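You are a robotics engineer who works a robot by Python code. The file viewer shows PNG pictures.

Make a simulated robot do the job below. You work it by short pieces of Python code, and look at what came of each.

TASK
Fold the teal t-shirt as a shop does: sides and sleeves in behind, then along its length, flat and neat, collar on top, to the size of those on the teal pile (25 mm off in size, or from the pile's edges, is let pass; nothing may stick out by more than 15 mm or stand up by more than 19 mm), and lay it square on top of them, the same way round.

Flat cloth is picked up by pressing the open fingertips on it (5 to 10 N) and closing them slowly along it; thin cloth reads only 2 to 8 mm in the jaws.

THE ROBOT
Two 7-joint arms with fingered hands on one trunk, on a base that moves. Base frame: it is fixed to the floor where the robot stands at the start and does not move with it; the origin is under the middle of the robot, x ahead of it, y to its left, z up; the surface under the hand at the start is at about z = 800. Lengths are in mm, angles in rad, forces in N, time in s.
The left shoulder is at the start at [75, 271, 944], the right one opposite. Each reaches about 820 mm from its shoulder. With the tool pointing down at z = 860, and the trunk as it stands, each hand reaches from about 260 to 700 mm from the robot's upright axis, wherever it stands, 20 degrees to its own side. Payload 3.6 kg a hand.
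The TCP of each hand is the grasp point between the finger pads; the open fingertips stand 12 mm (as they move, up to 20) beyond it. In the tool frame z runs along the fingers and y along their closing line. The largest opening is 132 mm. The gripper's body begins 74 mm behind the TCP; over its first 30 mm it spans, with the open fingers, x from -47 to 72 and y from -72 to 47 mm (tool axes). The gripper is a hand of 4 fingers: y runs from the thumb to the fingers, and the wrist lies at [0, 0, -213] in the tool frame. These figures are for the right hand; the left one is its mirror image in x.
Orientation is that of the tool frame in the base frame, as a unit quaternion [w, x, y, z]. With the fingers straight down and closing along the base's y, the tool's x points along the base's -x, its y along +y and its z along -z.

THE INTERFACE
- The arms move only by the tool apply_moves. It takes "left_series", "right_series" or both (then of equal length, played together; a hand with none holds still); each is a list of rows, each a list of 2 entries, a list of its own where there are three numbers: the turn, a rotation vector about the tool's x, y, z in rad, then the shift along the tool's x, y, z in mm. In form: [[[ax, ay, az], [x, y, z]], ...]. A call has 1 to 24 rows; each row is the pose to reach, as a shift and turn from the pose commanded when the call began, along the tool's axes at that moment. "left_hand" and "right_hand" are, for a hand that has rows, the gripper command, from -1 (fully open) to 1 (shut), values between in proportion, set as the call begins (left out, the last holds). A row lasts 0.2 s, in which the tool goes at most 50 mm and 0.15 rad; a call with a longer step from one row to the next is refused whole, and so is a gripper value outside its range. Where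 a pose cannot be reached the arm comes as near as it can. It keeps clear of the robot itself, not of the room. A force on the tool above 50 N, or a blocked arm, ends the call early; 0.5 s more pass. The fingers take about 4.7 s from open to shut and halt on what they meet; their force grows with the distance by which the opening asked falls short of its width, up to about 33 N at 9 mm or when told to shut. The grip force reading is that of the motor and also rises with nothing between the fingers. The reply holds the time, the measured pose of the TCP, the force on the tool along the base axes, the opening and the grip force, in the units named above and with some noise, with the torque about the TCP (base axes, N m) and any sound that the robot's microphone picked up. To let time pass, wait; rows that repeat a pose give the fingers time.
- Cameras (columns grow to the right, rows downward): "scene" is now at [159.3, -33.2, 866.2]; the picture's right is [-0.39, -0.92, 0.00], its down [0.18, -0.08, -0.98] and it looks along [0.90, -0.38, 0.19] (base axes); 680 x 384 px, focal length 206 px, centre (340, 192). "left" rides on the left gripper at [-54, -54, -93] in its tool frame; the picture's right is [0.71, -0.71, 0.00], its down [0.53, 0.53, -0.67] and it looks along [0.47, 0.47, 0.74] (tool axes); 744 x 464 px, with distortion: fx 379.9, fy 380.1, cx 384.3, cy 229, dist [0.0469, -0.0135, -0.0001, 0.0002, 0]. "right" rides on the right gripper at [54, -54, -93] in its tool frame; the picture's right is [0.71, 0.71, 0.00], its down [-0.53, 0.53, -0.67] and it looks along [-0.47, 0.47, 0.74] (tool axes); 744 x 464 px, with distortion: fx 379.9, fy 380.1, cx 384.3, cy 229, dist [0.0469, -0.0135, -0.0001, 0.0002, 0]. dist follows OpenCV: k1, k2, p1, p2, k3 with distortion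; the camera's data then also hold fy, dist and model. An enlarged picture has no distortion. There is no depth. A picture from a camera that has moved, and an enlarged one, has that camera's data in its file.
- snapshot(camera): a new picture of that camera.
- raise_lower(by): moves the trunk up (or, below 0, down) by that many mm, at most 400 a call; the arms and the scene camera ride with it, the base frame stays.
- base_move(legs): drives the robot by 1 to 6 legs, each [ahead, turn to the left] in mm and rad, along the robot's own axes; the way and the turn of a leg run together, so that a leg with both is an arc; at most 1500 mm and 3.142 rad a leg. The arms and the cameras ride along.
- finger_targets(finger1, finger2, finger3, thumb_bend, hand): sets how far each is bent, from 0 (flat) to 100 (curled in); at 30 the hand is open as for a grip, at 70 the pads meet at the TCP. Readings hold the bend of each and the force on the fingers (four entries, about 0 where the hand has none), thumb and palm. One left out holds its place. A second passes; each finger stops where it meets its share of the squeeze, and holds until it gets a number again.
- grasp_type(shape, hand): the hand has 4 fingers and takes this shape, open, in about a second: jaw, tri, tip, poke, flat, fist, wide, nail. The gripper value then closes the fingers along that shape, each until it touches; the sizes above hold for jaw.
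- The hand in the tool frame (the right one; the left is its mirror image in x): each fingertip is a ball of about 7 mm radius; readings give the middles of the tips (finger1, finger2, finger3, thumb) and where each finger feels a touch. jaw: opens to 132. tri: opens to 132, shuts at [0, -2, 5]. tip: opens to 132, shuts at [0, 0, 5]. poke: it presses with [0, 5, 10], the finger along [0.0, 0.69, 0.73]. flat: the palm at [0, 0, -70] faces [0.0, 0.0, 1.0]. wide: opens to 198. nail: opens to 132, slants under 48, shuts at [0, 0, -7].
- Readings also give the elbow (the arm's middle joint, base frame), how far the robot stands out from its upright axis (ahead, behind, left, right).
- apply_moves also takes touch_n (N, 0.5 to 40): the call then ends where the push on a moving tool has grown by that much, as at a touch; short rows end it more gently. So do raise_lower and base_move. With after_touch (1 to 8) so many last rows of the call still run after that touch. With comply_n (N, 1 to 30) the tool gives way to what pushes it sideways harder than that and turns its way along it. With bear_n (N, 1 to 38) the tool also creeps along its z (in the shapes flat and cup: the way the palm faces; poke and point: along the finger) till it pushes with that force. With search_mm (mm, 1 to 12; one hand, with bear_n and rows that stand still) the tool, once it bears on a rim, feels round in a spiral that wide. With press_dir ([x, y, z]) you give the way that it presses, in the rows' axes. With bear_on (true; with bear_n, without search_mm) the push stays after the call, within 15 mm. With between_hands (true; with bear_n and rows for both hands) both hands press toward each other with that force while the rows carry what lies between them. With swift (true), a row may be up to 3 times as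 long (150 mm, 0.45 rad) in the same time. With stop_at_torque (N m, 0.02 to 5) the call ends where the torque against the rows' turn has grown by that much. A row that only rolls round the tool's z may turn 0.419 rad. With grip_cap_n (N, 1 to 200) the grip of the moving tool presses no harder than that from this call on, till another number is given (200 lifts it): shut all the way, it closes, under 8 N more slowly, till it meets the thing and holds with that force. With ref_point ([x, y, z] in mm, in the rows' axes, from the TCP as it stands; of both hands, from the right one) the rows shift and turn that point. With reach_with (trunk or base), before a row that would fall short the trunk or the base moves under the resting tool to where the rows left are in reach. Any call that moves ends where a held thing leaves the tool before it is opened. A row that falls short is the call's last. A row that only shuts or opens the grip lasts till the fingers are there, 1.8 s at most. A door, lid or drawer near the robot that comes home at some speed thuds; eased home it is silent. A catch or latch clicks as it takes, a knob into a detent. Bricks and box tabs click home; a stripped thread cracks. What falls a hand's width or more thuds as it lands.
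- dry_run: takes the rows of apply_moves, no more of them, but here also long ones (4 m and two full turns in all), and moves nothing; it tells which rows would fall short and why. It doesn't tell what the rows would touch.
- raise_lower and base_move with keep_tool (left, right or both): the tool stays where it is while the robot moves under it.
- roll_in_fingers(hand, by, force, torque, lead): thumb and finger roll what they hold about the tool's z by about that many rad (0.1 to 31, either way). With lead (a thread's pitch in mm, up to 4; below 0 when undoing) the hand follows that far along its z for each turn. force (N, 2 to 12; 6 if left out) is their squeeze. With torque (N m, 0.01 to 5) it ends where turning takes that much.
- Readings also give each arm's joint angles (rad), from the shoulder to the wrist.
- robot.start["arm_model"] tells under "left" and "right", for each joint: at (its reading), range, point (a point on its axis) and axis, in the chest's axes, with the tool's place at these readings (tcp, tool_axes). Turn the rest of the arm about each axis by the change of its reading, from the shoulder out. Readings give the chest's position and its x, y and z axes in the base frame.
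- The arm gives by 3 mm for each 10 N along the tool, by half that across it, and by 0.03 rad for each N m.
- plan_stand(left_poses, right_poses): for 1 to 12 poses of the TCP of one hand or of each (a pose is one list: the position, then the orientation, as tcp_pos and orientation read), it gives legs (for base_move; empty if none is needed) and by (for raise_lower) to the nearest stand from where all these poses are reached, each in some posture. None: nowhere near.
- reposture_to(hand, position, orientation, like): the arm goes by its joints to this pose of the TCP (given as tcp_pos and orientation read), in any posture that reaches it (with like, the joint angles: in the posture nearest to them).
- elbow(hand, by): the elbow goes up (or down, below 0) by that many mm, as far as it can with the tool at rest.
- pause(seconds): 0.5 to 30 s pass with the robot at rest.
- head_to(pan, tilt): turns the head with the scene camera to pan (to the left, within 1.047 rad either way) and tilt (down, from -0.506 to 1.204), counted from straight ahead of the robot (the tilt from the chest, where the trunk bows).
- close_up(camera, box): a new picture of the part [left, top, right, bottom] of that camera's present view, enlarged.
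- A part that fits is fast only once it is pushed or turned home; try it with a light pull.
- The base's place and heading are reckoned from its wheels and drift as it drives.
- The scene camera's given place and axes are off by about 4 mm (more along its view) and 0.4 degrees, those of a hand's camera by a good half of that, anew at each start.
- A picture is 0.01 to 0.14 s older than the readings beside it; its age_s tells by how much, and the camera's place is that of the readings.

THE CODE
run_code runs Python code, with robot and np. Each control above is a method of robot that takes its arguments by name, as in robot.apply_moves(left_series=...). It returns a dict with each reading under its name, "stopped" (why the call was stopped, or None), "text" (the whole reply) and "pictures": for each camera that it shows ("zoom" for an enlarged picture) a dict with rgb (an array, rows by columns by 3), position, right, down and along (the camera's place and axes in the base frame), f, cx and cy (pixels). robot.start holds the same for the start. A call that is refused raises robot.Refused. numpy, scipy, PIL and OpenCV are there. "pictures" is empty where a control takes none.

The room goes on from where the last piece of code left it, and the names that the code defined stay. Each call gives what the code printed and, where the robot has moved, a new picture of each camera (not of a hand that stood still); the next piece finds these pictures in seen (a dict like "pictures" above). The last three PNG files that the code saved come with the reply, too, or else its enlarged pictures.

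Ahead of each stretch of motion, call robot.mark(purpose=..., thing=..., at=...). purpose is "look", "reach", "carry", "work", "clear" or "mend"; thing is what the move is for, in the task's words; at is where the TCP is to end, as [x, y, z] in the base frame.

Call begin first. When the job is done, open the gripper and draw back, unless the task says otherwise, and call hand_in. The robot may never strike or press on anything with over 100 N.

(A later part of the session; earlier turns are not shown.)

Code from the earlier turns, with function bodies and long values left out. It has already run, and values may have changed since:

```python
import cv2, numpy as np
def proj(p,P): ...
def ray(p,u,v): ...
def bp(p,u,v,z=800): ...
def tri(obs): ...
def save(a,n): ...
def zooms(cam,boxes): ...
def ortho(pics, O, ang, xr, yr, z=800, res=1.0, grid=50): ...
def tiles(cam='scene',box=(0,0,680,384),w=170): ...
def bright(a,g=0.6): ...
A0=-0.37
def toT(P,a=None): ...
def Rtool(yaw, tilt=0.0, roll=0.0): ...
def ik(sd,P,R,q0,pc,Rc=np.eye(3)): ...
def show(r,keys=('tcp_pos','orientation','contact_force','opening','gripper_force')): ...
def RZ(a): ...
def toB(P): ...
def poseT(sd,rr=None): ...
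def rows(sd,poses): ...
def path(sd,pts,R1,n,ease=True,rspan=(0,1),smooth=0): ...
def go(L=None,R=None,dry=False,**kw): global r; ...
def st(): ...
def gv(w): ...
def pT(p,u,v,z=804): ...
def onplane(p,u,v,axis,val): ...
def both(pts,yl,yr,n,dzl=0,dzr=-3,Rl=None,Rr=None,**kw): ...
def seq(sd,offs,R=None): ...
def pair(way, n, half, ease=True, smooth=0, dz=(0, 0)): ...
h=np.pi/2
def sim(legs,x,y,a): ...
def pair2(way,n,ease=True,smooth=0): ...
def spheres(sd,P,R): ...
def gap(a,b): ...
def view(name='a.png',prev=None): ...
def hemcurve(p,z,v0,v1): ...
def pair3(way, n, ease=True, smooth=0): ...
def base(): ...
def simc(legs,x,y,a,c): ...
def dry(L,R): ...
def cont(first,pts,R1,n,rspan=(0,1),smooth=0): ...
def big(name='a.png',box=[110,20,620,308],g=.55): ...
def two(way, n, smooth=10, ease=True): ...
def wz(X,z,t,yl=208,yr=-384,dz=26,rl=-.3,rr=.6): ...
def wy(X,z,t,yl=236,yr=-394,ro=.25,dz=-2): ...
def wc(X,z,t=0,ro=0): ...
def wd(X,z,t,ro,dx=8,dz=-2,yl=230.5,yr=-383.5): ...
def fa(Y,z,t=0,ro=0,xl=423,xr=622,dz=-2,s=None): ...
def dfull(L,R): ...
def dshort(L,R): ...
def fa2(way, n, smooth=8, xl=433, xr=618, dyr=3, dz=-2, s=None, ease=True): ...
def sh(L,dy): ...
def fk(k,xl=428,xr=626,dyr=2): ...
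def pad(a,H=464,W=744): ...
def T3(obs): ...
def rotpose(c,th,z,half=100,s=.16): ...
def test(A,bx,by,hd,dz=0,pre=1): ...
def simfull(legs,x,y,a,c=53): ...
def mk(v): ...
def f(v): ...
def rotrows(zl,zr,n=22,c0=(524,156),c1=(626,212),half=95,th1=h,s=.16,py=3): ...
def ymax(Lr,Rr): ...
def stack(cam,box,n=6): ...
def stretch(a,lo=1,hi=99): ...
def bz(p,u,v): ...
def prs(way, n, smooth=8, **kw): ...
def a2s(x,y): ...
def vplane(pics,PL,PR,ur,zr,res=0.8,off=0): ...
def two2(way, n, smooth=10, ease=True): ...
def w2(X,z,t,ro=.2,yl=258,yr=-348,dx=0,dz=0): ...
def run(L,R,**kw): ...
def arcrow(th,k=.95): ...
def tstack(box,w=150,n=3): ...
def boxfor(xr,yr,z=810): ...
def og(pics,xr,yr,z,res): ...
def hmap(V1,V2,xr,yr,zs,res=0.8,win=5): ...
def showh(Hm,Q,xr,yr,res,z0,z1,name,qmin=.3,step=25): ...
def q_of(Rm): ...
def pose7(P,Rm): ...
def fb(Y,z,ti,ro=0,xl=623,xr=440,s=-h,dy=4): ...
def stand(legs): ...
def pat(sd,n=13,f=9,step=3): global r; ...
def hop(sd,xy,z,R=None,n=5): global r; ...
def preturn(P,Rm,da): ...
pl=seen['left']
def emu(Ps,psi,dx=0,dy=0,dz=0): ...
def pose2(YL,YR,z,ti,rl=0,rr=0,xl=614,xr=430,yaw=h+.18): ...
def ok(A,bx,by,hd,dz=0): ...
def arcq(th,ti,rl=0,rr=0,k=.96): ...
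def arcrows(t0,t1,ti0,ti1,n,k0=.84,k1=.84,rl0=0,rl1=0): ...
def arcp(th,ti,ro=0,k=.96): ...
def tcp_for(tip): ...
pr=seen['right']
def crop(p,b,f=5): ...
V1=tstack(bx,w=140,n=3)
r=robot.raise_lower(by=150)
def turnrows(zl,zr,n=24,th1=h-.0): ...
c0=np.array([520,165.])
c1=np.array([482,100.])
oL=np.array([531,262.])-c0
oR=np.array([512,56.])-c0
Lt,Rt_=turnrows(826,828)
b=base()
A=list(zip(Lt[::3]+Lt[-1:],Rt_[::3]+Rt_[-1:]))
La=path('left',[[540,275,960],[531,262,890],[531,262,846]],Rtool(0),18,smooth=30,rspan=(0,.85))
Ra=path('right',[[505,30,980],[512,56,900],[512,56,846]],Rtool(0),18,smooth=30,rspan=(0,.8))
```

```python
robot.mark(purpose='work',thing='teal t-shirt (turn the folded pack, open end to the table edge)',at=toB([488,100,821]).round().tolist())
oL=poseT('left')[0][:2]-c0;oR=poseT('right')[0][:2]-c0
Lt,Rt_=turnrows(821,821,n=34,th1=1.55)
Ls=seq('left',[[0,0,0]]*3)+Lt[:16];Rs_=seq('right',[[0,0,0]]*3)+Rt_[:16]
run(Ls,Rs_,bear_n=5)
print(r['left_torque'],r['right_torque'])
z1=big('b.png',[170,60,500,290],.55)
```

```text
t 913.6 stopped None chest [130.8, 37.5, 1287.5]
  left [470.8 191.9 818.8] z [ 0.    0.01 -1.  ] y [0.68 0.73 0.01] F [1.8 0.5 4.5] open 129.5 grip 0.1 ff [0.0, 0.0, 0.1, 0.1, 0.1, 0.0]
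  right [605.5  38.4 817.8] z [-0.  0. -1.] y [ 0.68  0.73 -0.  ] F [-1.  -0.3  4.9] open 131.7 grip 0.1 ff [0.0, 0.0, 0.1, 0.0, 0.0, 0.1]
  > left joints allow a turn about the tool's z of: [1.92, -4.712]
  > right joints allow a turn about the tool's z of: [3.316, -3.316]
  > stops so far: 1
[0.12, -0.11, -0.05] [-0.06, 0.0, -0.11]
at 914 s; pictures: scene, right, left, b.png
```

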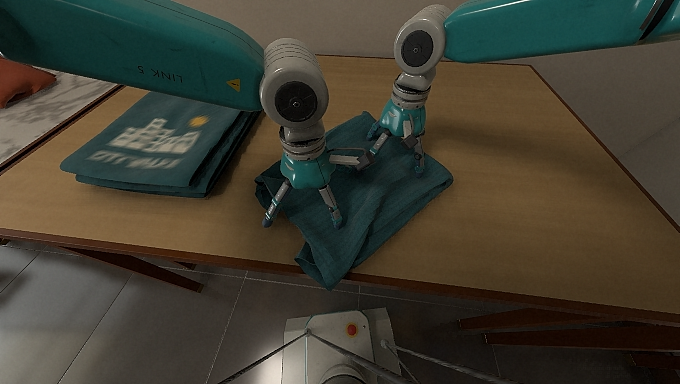

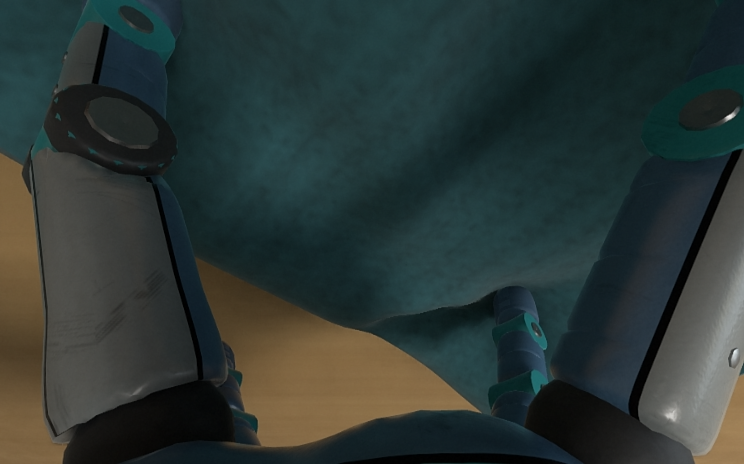

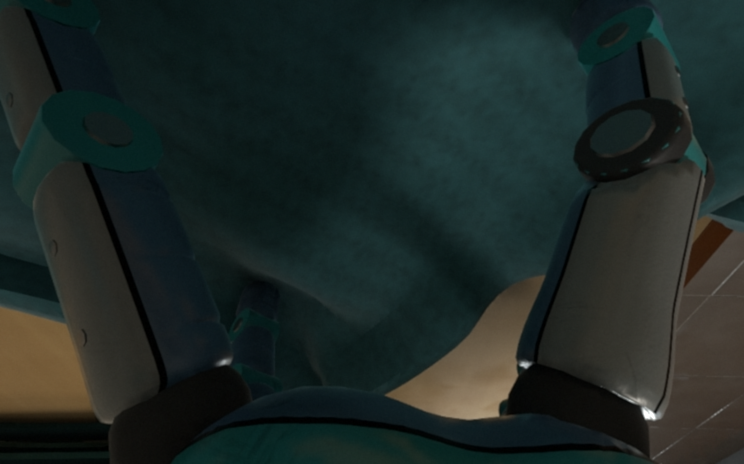

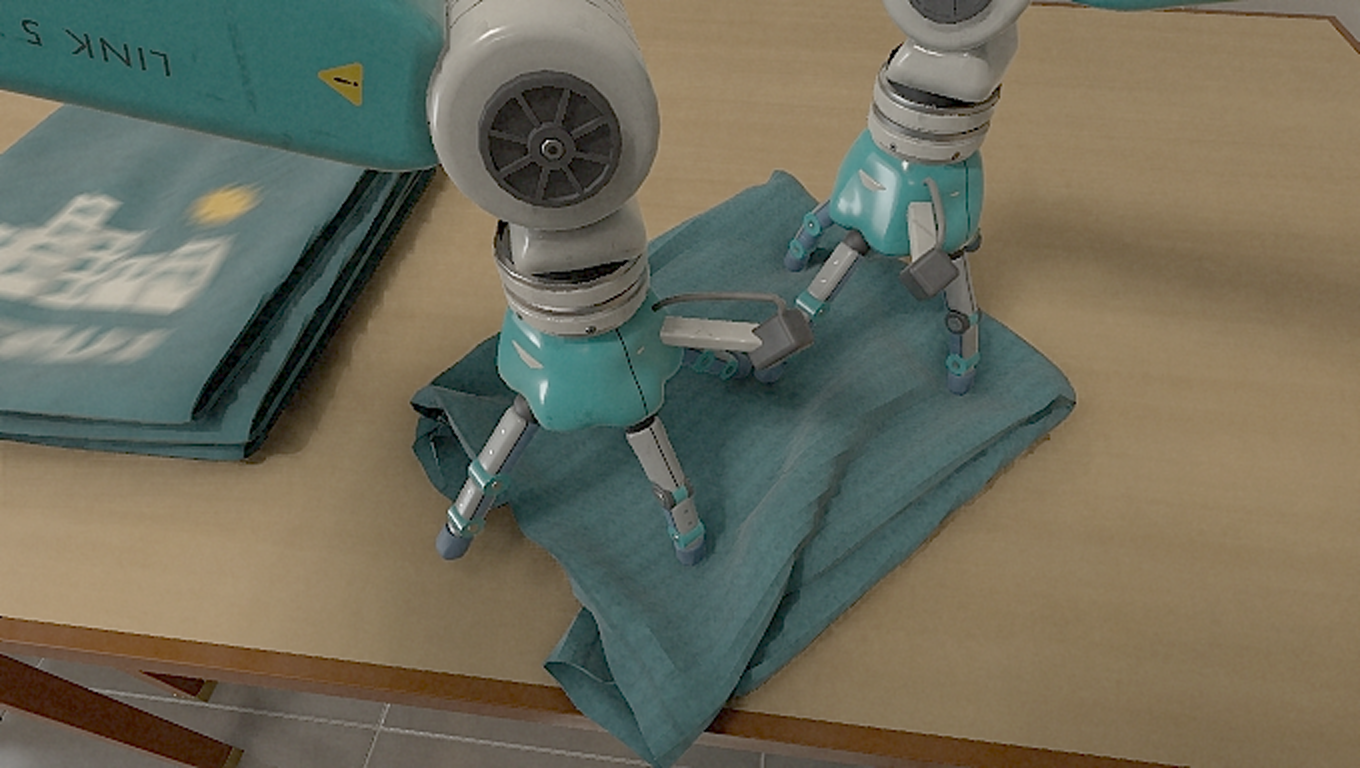

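```python
zl=poseT('left')[0][2];zr=poseT('right')[0][2]
L=[(np.r_[p[:2],zl],Rm) for p,Rm in Lt[16:]];R=[(np.r_[p[:2],zr],Rm) for p,Rm in Rt_[16:]]
run(L,R,bear_n=5)
z1=big('b.png',[200,80,560,340],.55)
```

```text
t 917.9 stopped None chest [131.3, 37.4, 1287.6]
  left [386.9 112.1 818.4] z [-0. -0. -1.] y [ 0.02  1.   -0.  ] F [ 2.8 -0.8  5.4] open 131.2 grip 0.1 ff [0.1, 0.0, 0.0, 0.0, 0.0, 0.0]
  right [591.4  89.1 818.2] z [ 0. -0. -1.] y [ 0.02  1.   -0.  ] F [1.7 1.  4.4] open 131.6 grip 0.0 ff [0.0, 0.0, 0.1, 0.0, 0.0, 0.0]
  > left joints allow a turn about the tool's z of: [2.967, -3.142]
  > right joints allow a turn about the tool's z of: [3.84, -2.618]
  > stops so far: 1
at 918 s; pictures: scene, right, left, b.png
```

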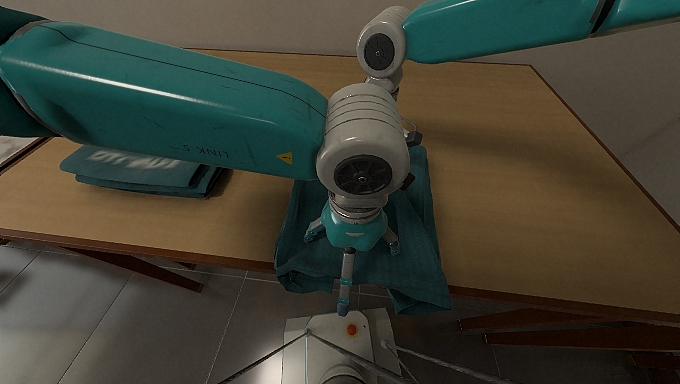

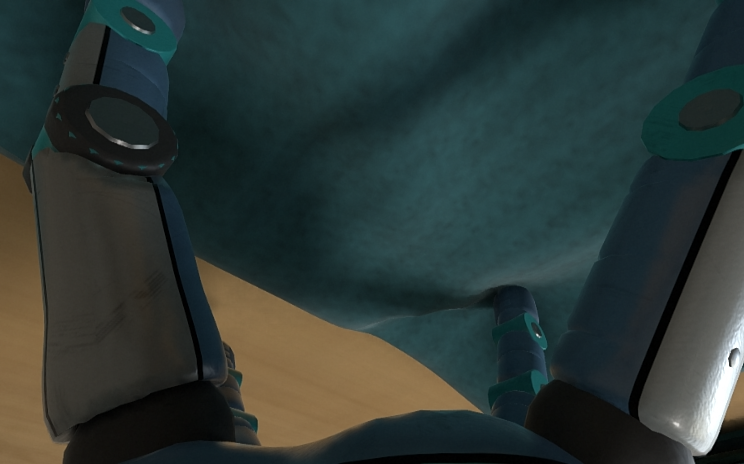

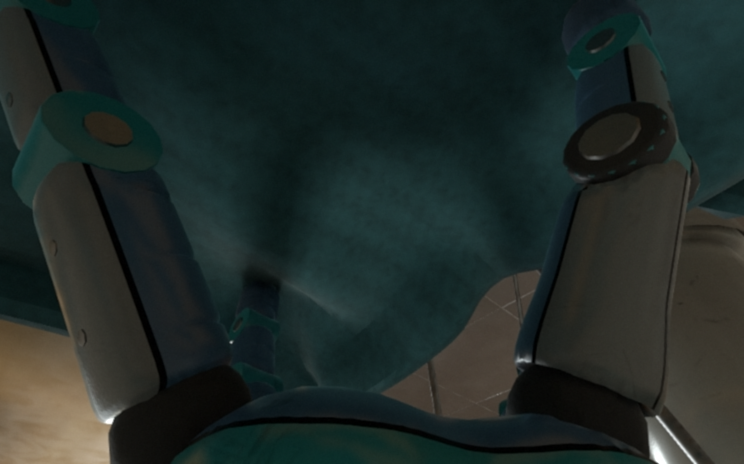

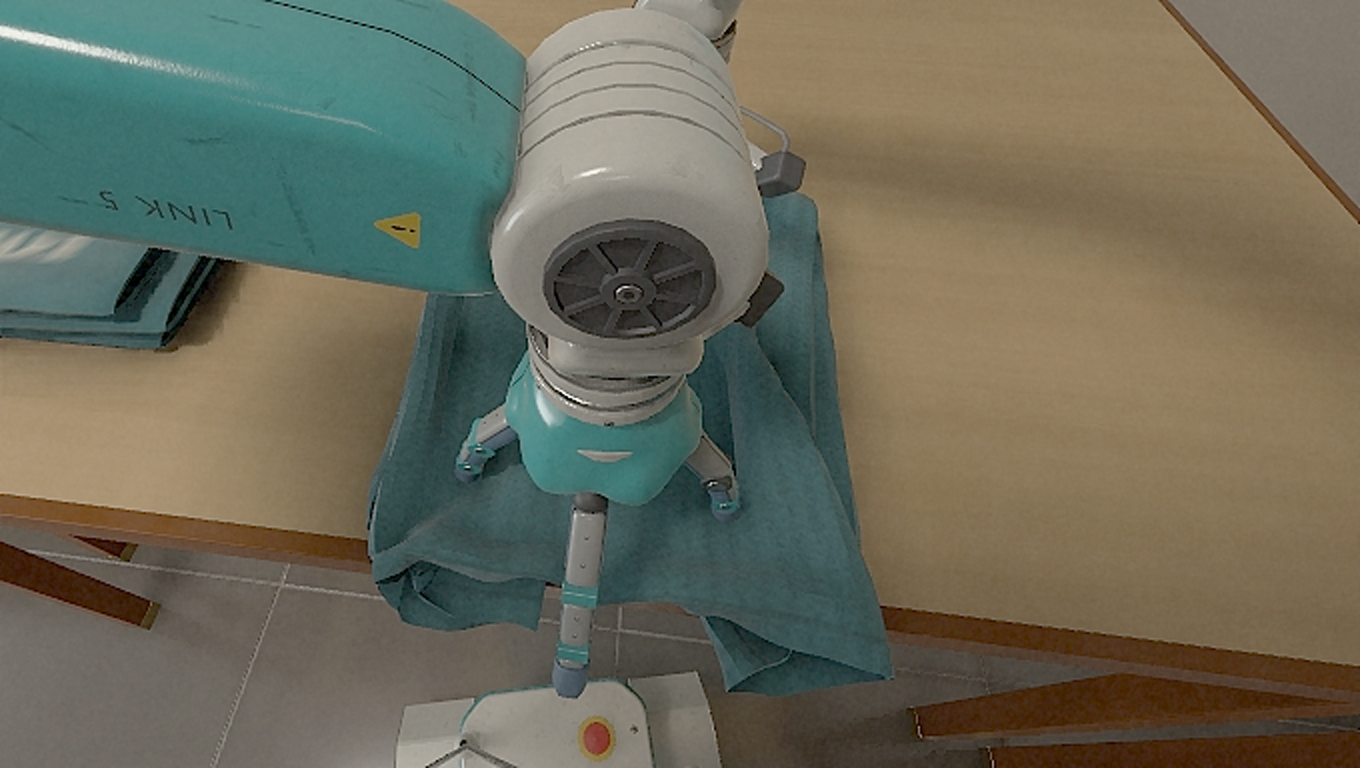

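```python
bx=(250,200,480,340);V=tstack(bx,w=120,n=3)
save(ortho(V,(0,0),A0,(260,460),(-100,300),z=808,res=0.4,grid=25)[0],'a.png')
def G(X,z,t,yc=100,half=112,ro=0,yaw=0):
    return (np.array([X,yc+half,z]),Rtool(yaw,t,-ro)),(np.array([X,yc-half,z]),Rtool(yaw,t,ro))
A=[G(400,950,.6),G(270,850,1.1),G(322,812,1.1),G(450,1000,1.1),G(690,1085,1.1),G(350,835,1.0)]
for bx_ in (-170,-120,-70,-20):
    for dz in (-150,-60,0): print(bx_,dz,test(A,bx_,100,0,dz)[:220])
```

```text
-170 -150 left row 5, 6  row 5: the arm is stretched short by 49.0 mm and 0.0 rad | right row 5, 6  row 5: the arm is stretched short by 49.0 mm and 0.0 rad
-170 -60 left row 5, 6  row 5: the arm is stretched short by 57.0 mm and 0.0 rad | right row 5, 6  row 5: the arm is stretched short by 55.0 mm and 0.0 rad
-170 0 left row 5, 6  row 5: the arm is stretched short by 70.0 mm and 0.0 rad | right row 5, 6  row 5: the arm is stretched short by 70.0 mm and 0.0 rad
-120 -150 every row is in reach
-120 -60 every row is in reach
-120 0 left row 5  row 5: the arm is stretched short by 13.0 mm and 0.0 rad | right row 5  row 5: the arm is stretched short by 12.0 mm and 0.0 rad
-70 -150 every row is in reach
-70 -60 every row is in reach
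-70 0 every row is in reach
-20 -150 left row 2, 3   would meet the robot's body short by 49.0 mm and 0.157 rad | right row 2, 3   would meet the robot's body short by 47.0 mm and 0.157 rad
-20 -60 left row 2   would meet the robot's body short by 5.0 mm and 0.017 rad
-20 0 every row is in reach
at 918 s; pictures: scene, a.png
```

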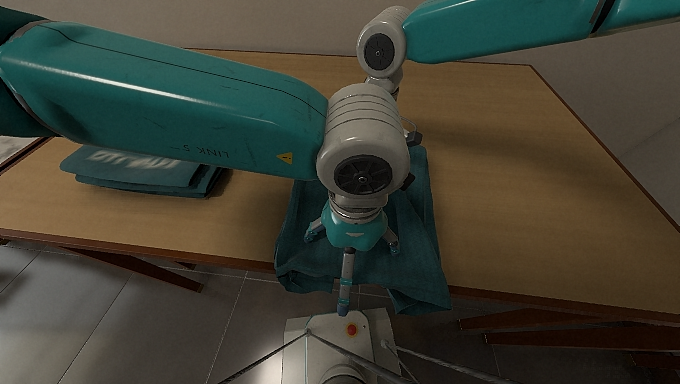

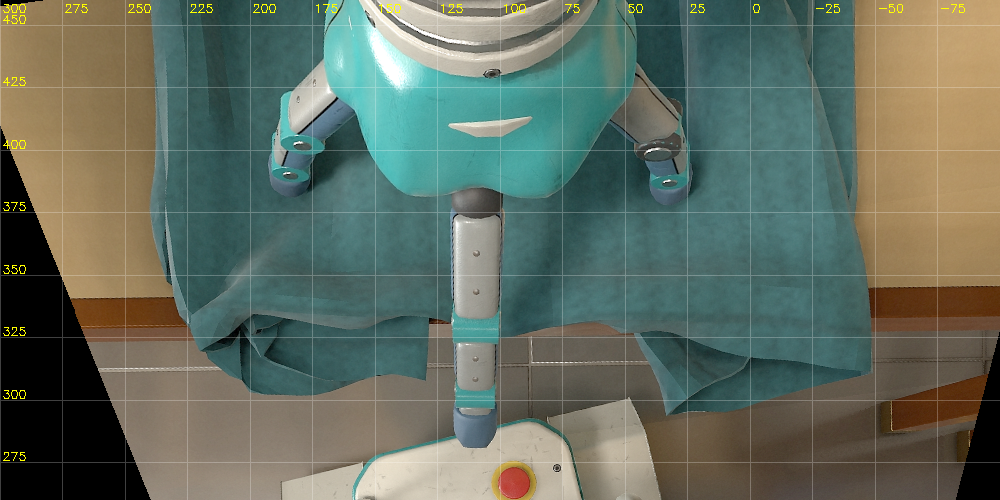

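```python
go(seq('left',[[-2,0,0],[-5,0,0],[-8,0,0],[-11,0,0]]),seq('right',[[-2,0,0],[-5,0,0],[-8,0,0],[-11,0,0]]),bear_n=5)
robot.mark(purpose='reach',thing='teal t-shirt (hem corners at the table edge)',at=toB([270,97,915]).round().tolist())
b=base();legs=[[-20,-b[2]],[-165,0]];e=simfull(legs,*b)[-1];print(e)
def pre(P,Rm,e):
    b=base();M=RZ(b[2]-e[2]);return np.array([b[0],b[1],0])+M@(np.array(P,float)-[e[0],e[1],0]),M@Rm
g=G(275,920,.85,yc=95,half=120);gl=pre(*g[0],e);gr=pre(*g[1],e);print(gl[0],gr[0])
PL=poseT('left')[0];PR=poseT('right')[0]
L=path('left',[PL+[0,0,45],PL+[10,70,95],gl[0]],gl[1],22,smooth=15,rspan=(.15,1))
R=path('right',[PR+[0,0,45],PR+[-10,-70,95],gr[0]],gr[1],22,smooth=15,rspan=(.15,1))
print(min(gap(p,q) for p,q in zip(L,R)),dshort(L,R))
def lowest(sd,S): 
    o=[]
    for p in S:
        A,ra=spheres(sd,*p);o.append((A[:,2]-ra).min())
    return np.round(o)
print(lowest('left',L),lowest('right',R))
```

```text
t 919.8 stopped None chest [131.3, 37.5, 1287.6]
  left [376.  112.1 818.6] z [-0. -0. -1.] y [ 0.02  1.   -0.  ] F [ 2.9 -0.4  5.7] open 132.0 grip 0.0 ff [0.1, 0.0, 0.0, 0.0, 0.1, 0.0]
  right [580.4  88.5 818. ] z [ 0. -0. -1.] y [ 0.02  1.   -0.  ] F [1.7 0.9 5.1] open 131.6 grip 0.1 ff [0.1, 0.0, 0.1, 0.0, 0.1, 0.0]
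  > left joints allow a turn about the tool's z of: [3.142, -3.665]
  > right joints allow a turn about the tool's z of: [3.84, -2.793]
  > stops so far: 1
[-8.03410365e+01  9.04763784e+01  4.33680869e-16]
[423.08989578 283.4890204  920.        ] [478.27175156  49.9189821  920.        ]
33.7 every row is in reach
[810. 818. 830. 841. 851. 857. 862. 867. 873. 879. 885. 889. 892. 893.
 895. 895. 893. 891. 889. 888. 887. 886.] [809. 816. 828. 839. 848. 854. 859. 864. 869. 875. 881. 886. 890. 892.
 894. 894. 893. 891. 889. 888. 887. 886.]
at 920 s; pictures: scene, right, left
```

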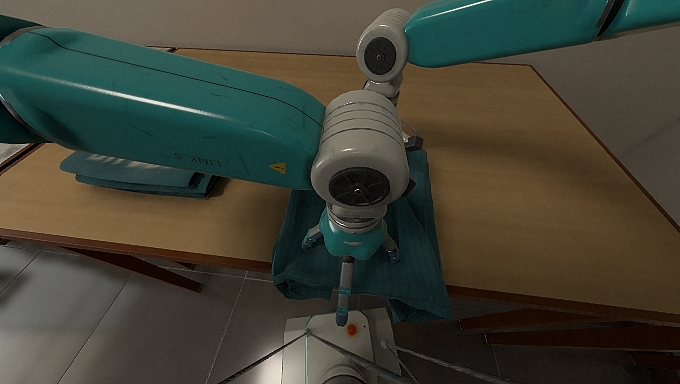

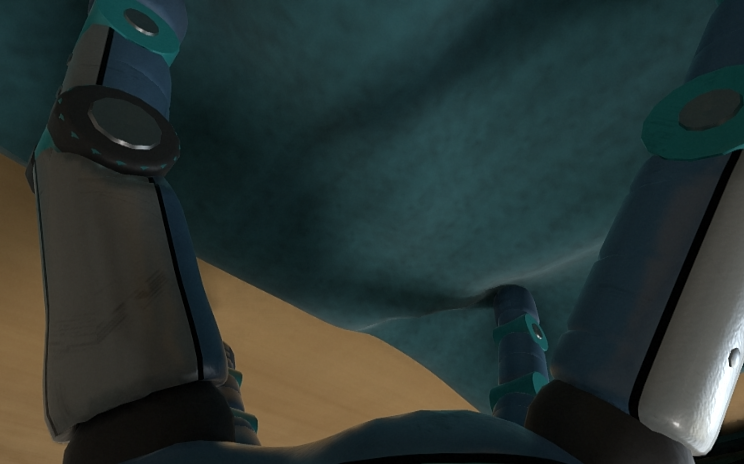

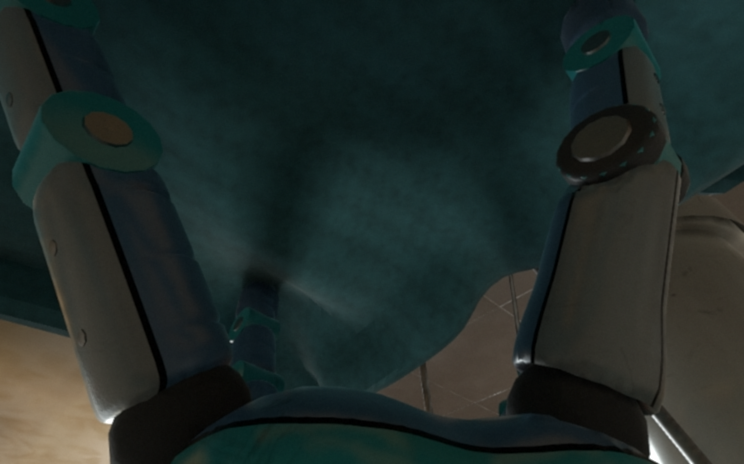

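```python
g=G(275,938,.85,yc=95,half=120);gl=pre(*g[0],e);gr=pre(*g[1],e)
L=path('left',[PL+[0,0,50],PL+[10,70,110],gl[0]],gl[1],22,smooth=15,rspan=(.17,1))
R=path('right',[PR+[0,0,50],PR+[-10,-70,110],gr[0]],gr[1],22,smooth=15,rspan=(.17,1))
run(L,R)
r=robot.base_move(legs=legs);st();print(base())
r2=robot.head_to(pan=0.0,tilt=0.85)
```

```text
t 926.0 stopped None chest [131.3, 37.6, 1288.1]
  left [421.4 284.2 935.3] z [ 0.73  0.17 -0.66] y [0.64 0.16 0.75] F [ 0.7 -0.2  0.3] open 131.6 grip 0.1 ff [0.0, 0.1, 0.1, 0.1, 0.1, 0.0]
  right [477.2  50.  935.5] z [ 0.73  0.17 -0.66] y [0.65 0.15 0.75] F [ 0.7  1.3 -1.2] open 132.0 grip 0.1 ff [0.0, 0.0, 0.0, 0.0, 0.0, 0.0]
  > left joints allow a turn about the tool's z of: [1.047, -3.665]
  > right joints allow a turn about the tool's z of: [2.618, -4.363]
  > stops so far: 1
t 928.8 stopped None chest [-37.5, 100.8, 1288.0]
  left [279.4 204.1 935. ] z [ 0.75 -0.01 -0.66] y [0.66 0.   0.75] F [ 1.  -0.6  0.3] open 131.6 grip 0.1 ff [0.0, 0.1, 0.0, 0.0, 0.1, 0.1]
  right [279.3 -36.5 935.1] z [ 0.75  0.   -0.66] y [ 0.66 -0.    0.75] F [ 1.1  1.3 -1.3] open 132.0 grip 0.0 ff [0.1, 0.1, 0.0, 0.0, 0.0, 0.0]
  > stops so far: 1
(np.float64(-78.7), np.float64(83.5), 0.007)
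at 930 s; pictures: scene, right, left
```

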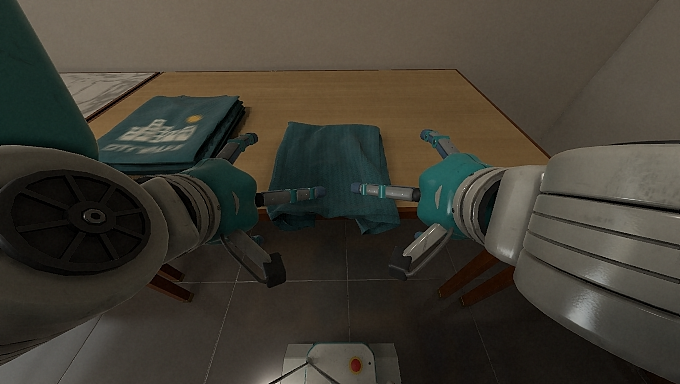

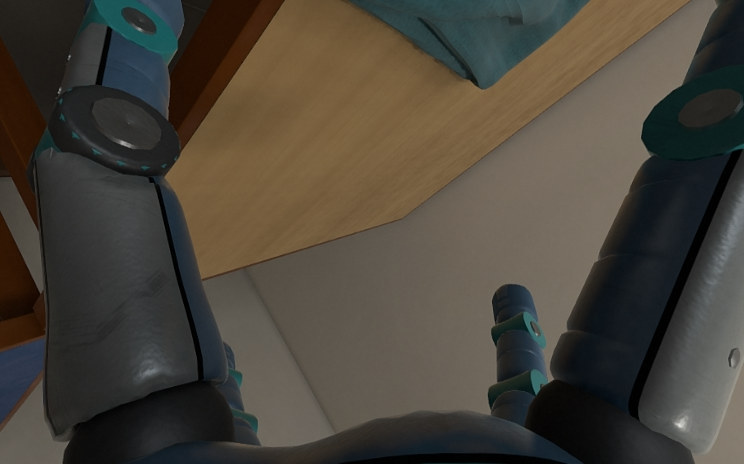

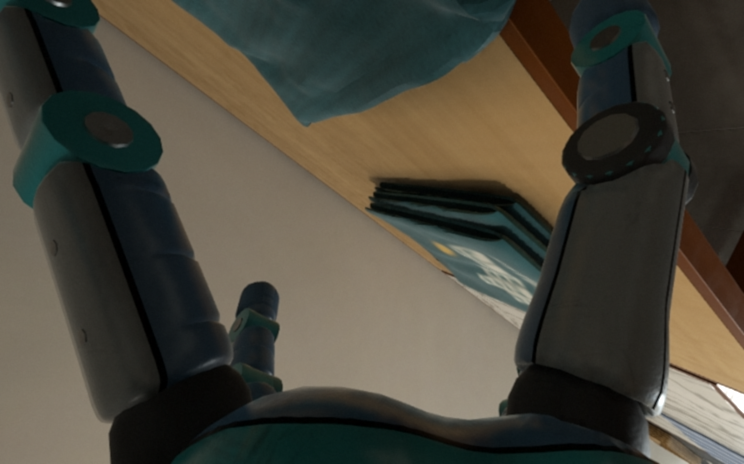

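```python
g=G(245,826,1.1,yc=97,half=116)
L=path('left',[[240,208,890],g[0][0]],g[0][1],12,smooth=25);R=path('right',[[240,-26,890],g[1][0]],g[1][1],12,smooth=25)
run(L,R,left_hand=gv(60),right_hand=gv(60))
bx=boxfor((270,680),(-70,270));print(bx);V1=tstack(bx,w=90,n=3)
save(ortho(V1,(0,0),A0,(260,700),(-100,300),z=815,res=0.5,grid=25)[0],'a.png')
def upright(p,w=1200,hh=700,f=650,pitch=0.15,yaw=0,g=.55,gain=1.6):
    al=toB([np.cos(pitch)*np.cos(yaw),np.cos(pitch)*np.sin(yaw),-np.sin(pitch)]);ri=toB([np.sin(yaw),-np.cos(yaw),0]);dn=np.cross(al,ri)
    u,v=np.meshgrid(np.arange(w)-w/2,np.arange(hh)-hh/2)
    P=np.array(p['position'])+1000*(al+u[...,None]/f*ri+v[...,None]/f*dn)
    uv=np.nan_to_num(proj(p,P),nan=-9).astype(np.float32)
    im=cv2.remap(np.ascontiguousarray(p['rgb']),uv[...,0]-.5,uv[...,1]-.5,cv2.INTER_CUBIC)
    return bright(np.clip(im.astype(float)*gain,0,255),g)
def avg(cam,n=5):
    ps=[robot.snapshot(camera=cam)['pictures'][cam] for i in range(n)];p=dict(ps[0]);p['rgb']=np.mean([q['rgb'].astype(float) for q in ps],0).astype(np.uint8);return p
pl=avg('left');pr=avg('right')
save(upright(pl,yaw=.2),'b.png');save(upright(pr,yaw=-.2),'c.png')
```

```text
Traceback (most recent call last):
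  File "code290", line 3, in <module>
    run(L,R,left_hand=gv(60),right_hand=gv(60))
    ~~~^^^^^^^^^^^^^^^^^^^^^^^^^^^^^^^^^^^^^^^^
  File "code210", line 4, in run
    if not t.startswith('every'): raise Exception(t)
                                  ^^^^^^^^^^^^^^^^^^
Exception: left row 11, 12  s end (1 is at the shoulder) short by 7.0 mm and 0.017 rad
at 930 s; pictures: scene
```

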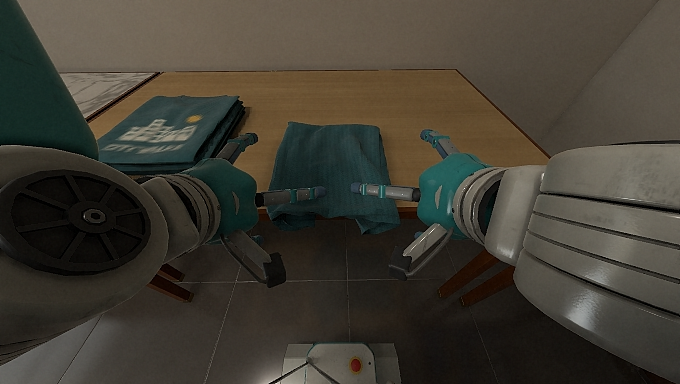

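```python
print(robot.dry_run(left_series=rows('left',L),right_series=rows('right',R))['text'][:600])
print(r['left_joint angles'],r['right_joint angles'],[j['range'] for j in robot.start['arm_model']['left']['joints']] if 'joints' in robot.start['arm_model']['left'] else robot.start['arm_model']['left'].keys())
b=base()
for t in (1.0,1.1):
  A=[G(262,870,t,97,116),G(255,826,t,97,116),G(322,812,t,97,116),G(335,855,t,97,116),G(450,1000,1.1),G(690,1085,1.1),G(350,835,1.0)]
  for dz in (0,-40,-80,-120): print(t,dz,test(A,*b,dz)[:220])
```

```text
left hand would fall short: row 11, 12 (row 11: joint 3, 5 at its end (1 is at the shoulder); short by 7.0 mm and 0.017 rad; another posture of the arm reaches the last pose; with reach_with the robot looks for a place from which the rows are in reach)
left fingertips at the last pose, as now bent (base frame): [[263.0, 24.0, 830.0], [339.0, 96.0, 889.0], [332.0, 202.0, 830.0], [278.0, 120.0, 759.0]]
right fingertips at the last pose, as now bent (base frame): [[249.0, -14.0, 830.0], [257.0, -120.0, 888.0], [178.0, -192.0, 831.0], [195.0, -96.0, 759.0]]
[1.532, 0.311, -2.238, 2.239, -2.796, 1.635, -0.476] [0.45, 0.524, -1.276, 2.239, -0.279, -1.702, 1.401] dict_keys(['at', 'range', 'point', 'axis', 'slides', 'tcp', 'tool_axes'])
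1.0 0 every row is in reach
1.0 -40 every row is in reach
1.0 -80 every row is in reach
1.0 -120 every row is in reach
1.1 0 left row 2, 3  s end (1 is at the shoulder) short by 13.0 mm and 0.017 rad
1.1 -40 every row is in reach
1.1 -80 every row is in reach
1.1 -120 every row is in reach
at 930 s; pictures: scene
```

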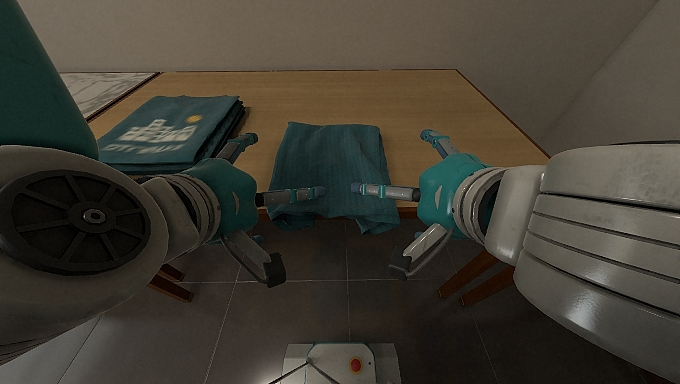

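```python
print(np.round(robot.start['arm_model']['left']['range'],2).tolist(),r['left_elbow'],r['right_elbow'])
r=robot.raise_lower(by=-70)
g=G(255,826,1.08,yc=97,half=116)
L=path('left',[[258,208,850],g[0][0]],g[0][1],10,smooth=15);R=path('right',[[258,-26,850],g[1][0]],g[1][1],10,smooth=15)
run(L,R,left_hand=gv(60),right_hand=gv(60))
bx=boxfor((270,680),(-70,270));print(bx);V1=tstack(bx,w=90,n=3)
save(ortho(V1,(0,0),A0,(260,700),(-100,300),z=815,res=0.5,grid=25)[0],'a.png')
def upright(p,w=1200,hh=700,f=650,pitch=0.15,yaw=0,g=.55,gain=1.6):
    al=toB([np.cos(pitch)*np.cos(yaw),np.cos(pitch)*np.sin(yaw),-np.sin(pitch)]);ri=toB([np.sin(yaw),-np.cos(yaw),0]);dn=np.cross(al,ri)
    u,v=np.meshgrid(np.arange(w)-w/2,np.arange(hh)-hh/2)
    P=np.array(p['position'])+1000*(al+u[...,None]/f*ri+v[...,None]/f*dn)
    uv=np.nan_to_num(proj(p,P),nan=-9).astype(np.float32)
    im=cv2.remap(np.ascontiguousarray(p['rgb']),uv[...,0]-.5,uv[...,1]-.5,cv2.INTER_CUBIC)
    return bright(np.clip(im.astype(float)*gain,0,255),g)
def avg(cam,n=5):
    ps=[robot.snapshot(camera=cam)['pictures'][cam] for i in range(n)];p=dict(ps[0]);p['rgb']=np.mean([q['rgb'].astype(float) for q in ps],0).astype(np.uint8);return p
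pl=avg('left');pr=avg('right')
save(upright(pl,yaw=.2),'b.png');save(upright(pr,yaw=-.2),'c.png')
```

```text
[[-1.15, 2.97], [-0.4, 2.57], [-2.57, 2.57], [0.03, 2.51], [-2.86, 2.86], [-2.01, 2.01], [-3.0, 3.0]] [385.1, 222.8, 1272.1] [-26.0, -336.9, 1040.0]
t 933.8 stopped None chest [-37.2, 100.2, 1217.9]
  left [254.7 213.3 825.6] z [ 0.88  0.   -0.47] y [ 0.47 -0.    0.88] F [ 0.8 -0.7  0.3] open 59.1 grip 0.2 ff [0.0, 0.0, 0.0, 0.0, 0.0, 0.1]
  right [255.2 -18.1 825.1] z [ 0.88 -0.   -0.48] y [ 0.48 -0.    0.88] F [ 1.5  1.2 -1.3] open 60.2 grip 0.0 ff [0.0, 0.0, 0.0, 0.0, 0.0, 0.1]
  > left joints allow a turn about the tool's z of: [0.175, -3.142]
  > right joints allow a turn about the tool's z of: [1.745, -5.934]
  > stops so far: 1
(223, 89, 432, 218)
at 934 s; pictures: scene, right, left, a.png, b.png, c.png
```

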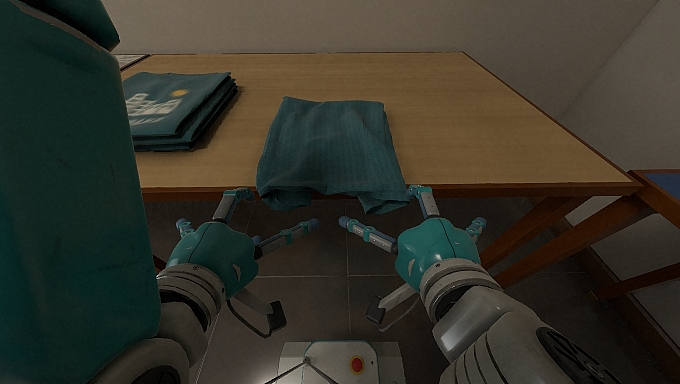

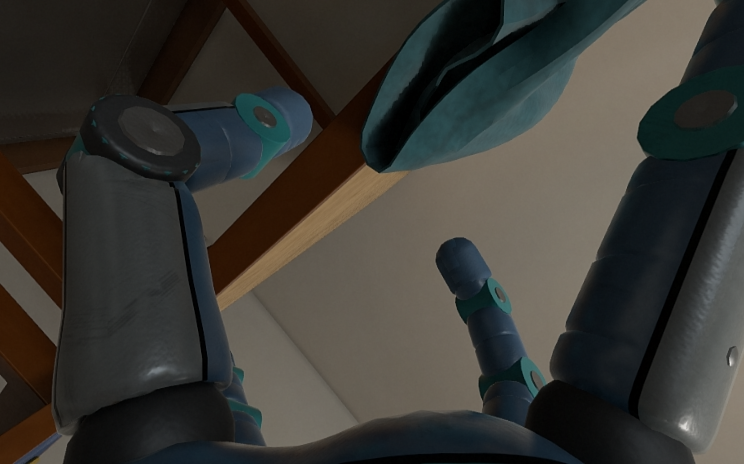

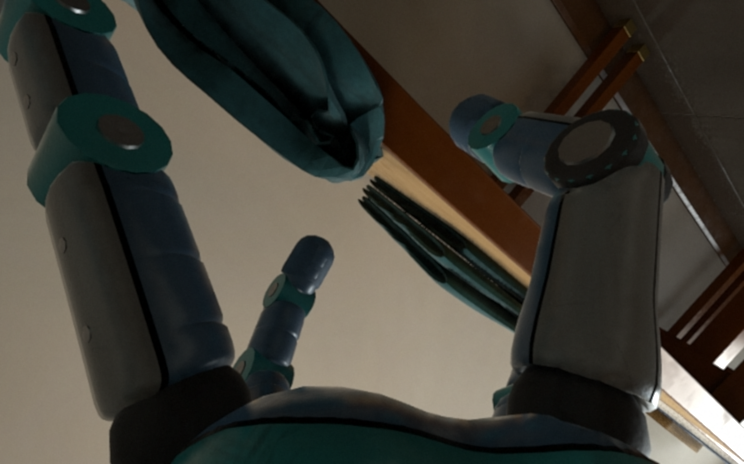

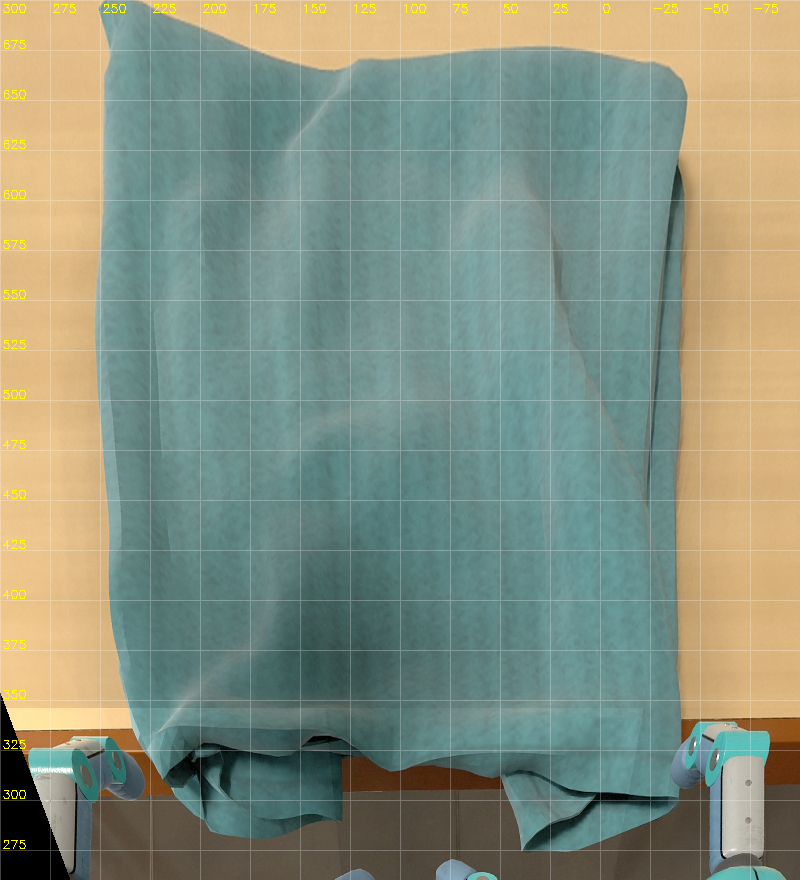

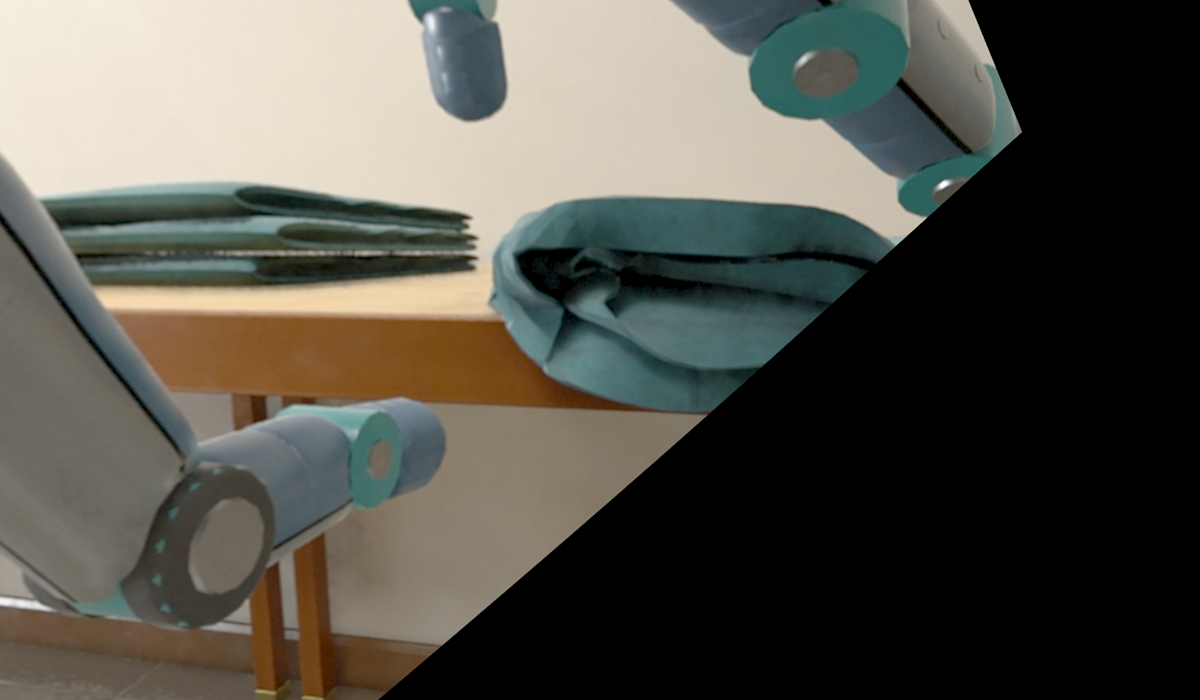

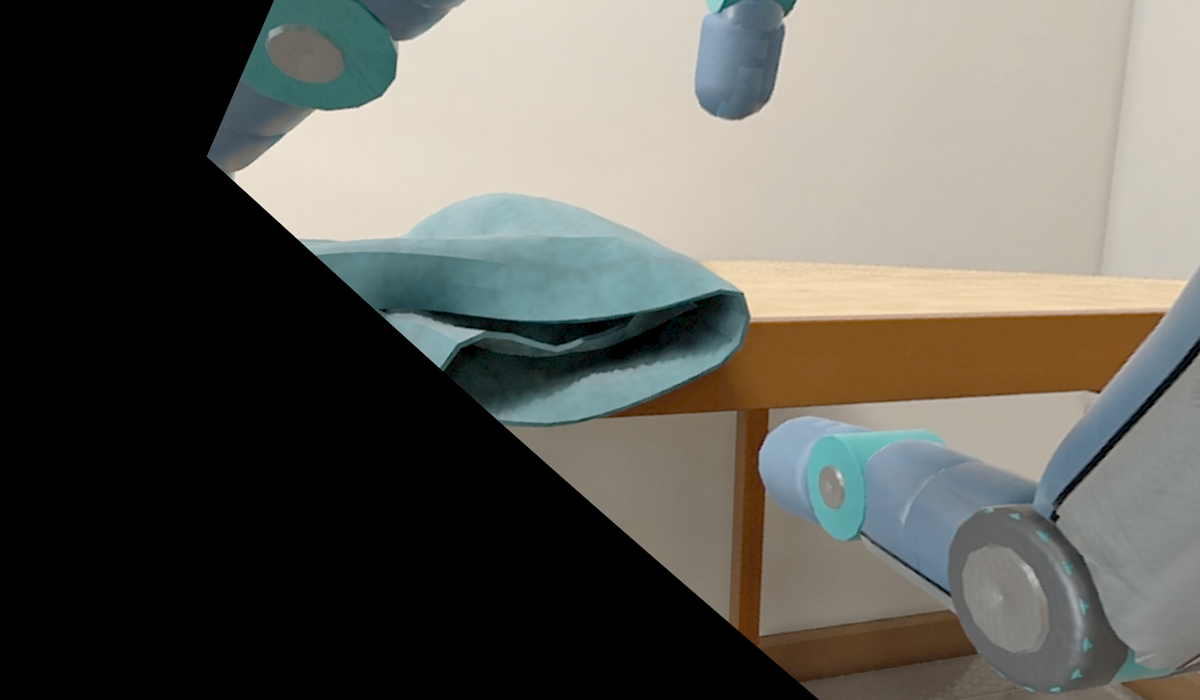

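```python
def ray_up(p,u,v,w=1200,hh=700,f=650,pitch=.15,yaw=0):
    al=np.array([np.cos(pitch)*np.cos(yaw),np.cos(pitch)*np.sin(yaw),-np.sin(pitch)]);ri=np.array([np.sin(yaw),-np.cos(yaw),0]);dn=np.cross(al,ri)
    d=al+(u-w/2)/f*ri+(v-hh/2)/f*dn;return toT(p['position']),d/np.linalg.norm(d)
def ray_or(p,X,Y,z):
    o=toT(p['position']);d=np.array([X,Y,z])-o;return o,d/np.linalg.norm(d)
def meet(*rs):
    A=sum(np.eye(3)-np.outer(d,d) for o,d in rs);b=sum((np.eye(3)-np.outer(d,d))@o for o,d in rs);X=np.linalg.solve(A,b)
    return X.round(1),[round(np.linalg.norm((np.eye(3)-np.outer(d,d))@(X-o)),1) for o,d in rs]
S=V1[0];print(toT(S['position']),toT(pl['position']),toT(pr['position']))
print('R corner',meet(ray_up(pr,745,310,yaw=-.2),ray_or(S,300,-38,815)))
print('R flap low',meet(ray_up(pr,550,427,yaw=-.2),ray_or(S,275,12,815)))
print('R panel edge',meet(ray_up(pr,560,322,yaw=-.2),ray_or(S,303,5,815)))
print('L corner',meet(ray_up(pl,517,255,yaw=.2),ray_or(S,308,212,815)))
print('L flap kink',meet(ray_up(pl,545,368,yaw=.2),ray_or(S,285,196,815)))
print('L flap low',meet(ray_up(pl,690,412,yaw=.2),ray_or(S,281,160,815)))
print('L panel edge',meet(ray_up(pl,620,250,yaw=.2),ray_or(S,327,188,815)))
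for p,u,v,y in((pl,400,318,.2),(pr,900,318,-.2)):
    o,d=ray_up(p,u,v,yaw=y);print('rim',o+d*(800-o[2])/d[2], o+d*(329-o[0])/d[0])
a=stack('left',[170,0,420,200],5);b_=stack('right',[340,0,660,200],5)
save(np.hstack([upright(dict(a,rgb=a['f32'].astype(np.uint8)),w=700,hh=600,f=1200,yaw=.08,pitch=.1,gain=2.5),upright(dict(b_,rgb=b_['f32'].astype(np.uint8)),w=700,hh=600,f=1200,yaw=-.15,pitch=.1,gain=2.5)]),'b.png')
```

```text
[  81.0679382    80.24586841 1090.        ] [149.16471712 159.64378211 822.5       ] [147.8216146   35.34657347 822.8       ]
R corner (array([306.6, -38.5, 807.8]), [np.float64(2.7), np.float64(2.7)])
R flap low (array([297.2,  10.7, 782.8]), [np.float64(6.5), np.float64(6.5)])
R panel edge (array([310.1,   7.7, 806.1]), [np.float64(5.1), np.float64(5.1)])
L corner (array([302.4, 210.1, 821.5]), [np.float64(1.2), np.float64(1.2)])
L flap kink (array([300.3, 204.4, 794.4]), [np.float64(0.3), np.float64(0.3)])
L flap low (array([303.3, 168.8, 784.3]), [np.float64(0.1), np.float64(0.1)])
L panel edge (array([320.3, 187.1, 822.5]), [np.float64(1.9), np.float64(1.9)])
rim [353.51840073 271.17424232 800.        ] [329.         257.79279273 802.69955504]
rim [ 347.98387966 -111.78932137  800.        ] [329.         -97.83459259 802.16240786]
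at 934 s; pictures: b.png
```

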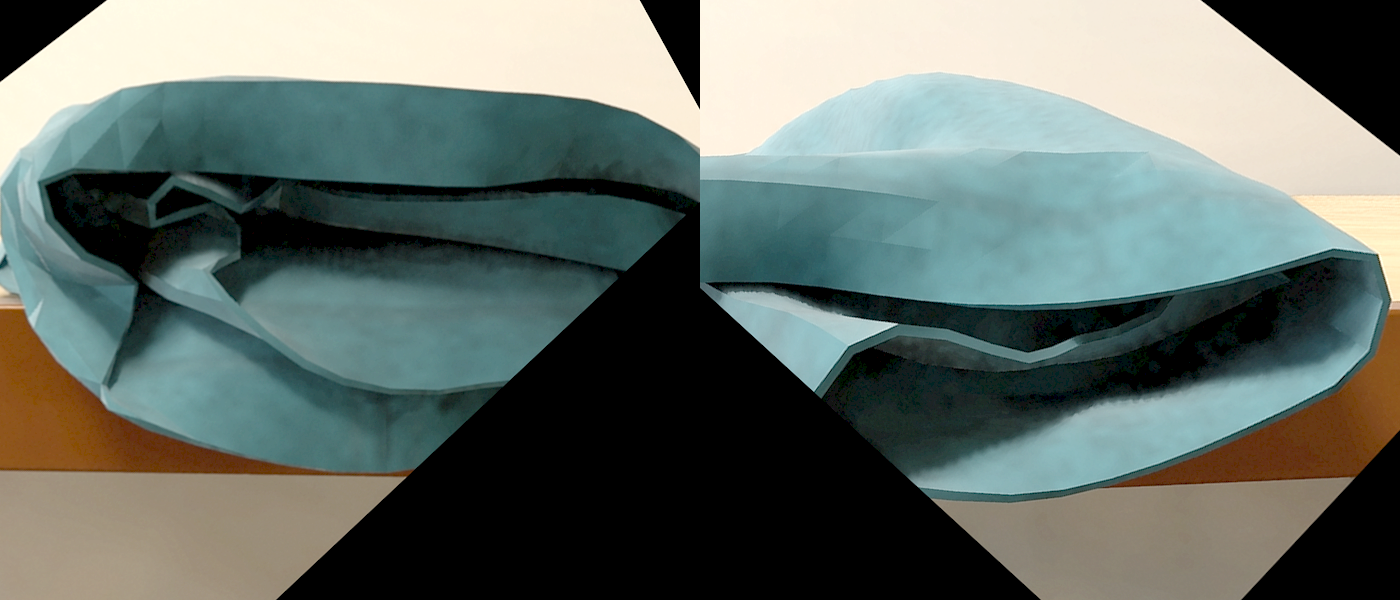

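```python
def thumbpose(sd,tip,t=1.08,ro=.3,a=52):
    Rm=Rtool(0,t,-ro if sd=='left' else ro);return np.array(tip,float)-Rm@np.array([0,-a,5.]),Rm
l1=thumbpose('left',[270,202,778]);l2=thumbpose('left',[315,202,779]);l3=thumbpose('left',[317,202,823])
r1=thumbpose('right',[270,-6,774]);r2_=thumbpose('right',[316,-6,775]);r3=thumbpose('right',[319,-6,820])
print(l2[0],r2_[0])
L=path('left',[l1[0],l2[0]],l1[1],12,rspan=(0,.55),smooth=5);R=path('right',[r1[0],r2_[0]],r1[1],12,rspan=(0,.55),smooth=5)
def tips(sd,p,a=52):
    return np.array([p[0]+p[1]@np.array(v) for v in ([96,0,-9],[0,a,5],[-96,0,-9],[0,-a,5])]).round()
print(tips('left',L[-1]),tips('right',R[-1]))
print(dshort(L+[l3],R+[r3]))
A=[(thumbpose('left',[337,195,845],a=10),thumbpose('right',[335,-6,845],a=10)),G(450,1000,1.1,97,104,.3),G(690,1085,1.1,97,104,.3),G(520,980,1.1,97,104,.3),G(380,838,1.0,97,104,.3)]
print(test([(l3,r3)]+A,*base()))
```

```text
[335.29624256 203.47760103 827.11319188] [336.29624256  -7.47760103 823.11319188]
[[353. 298. 818.]
 [364. 202. 871.]
 [303. 114. 845.]
 [315. 202. 779.]] [[ 304.   82.  841.]
 [ 365.   -6.  867.]
 [ 354. -102.  814.]
 [ 316.   -6.  775.]]
left row 3, 4, 5, 6, 7, 8, 9, 10, 11, 12, 13  s end (1 is at the shoulder) short by 4.0 mm and 0.035 rad
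left row 1, 2, 3, 4, 5, 6  s end (1 is at the shoulder) short by 63.0 mm and 0.209 rad
at 934 s; pictures: scene
```

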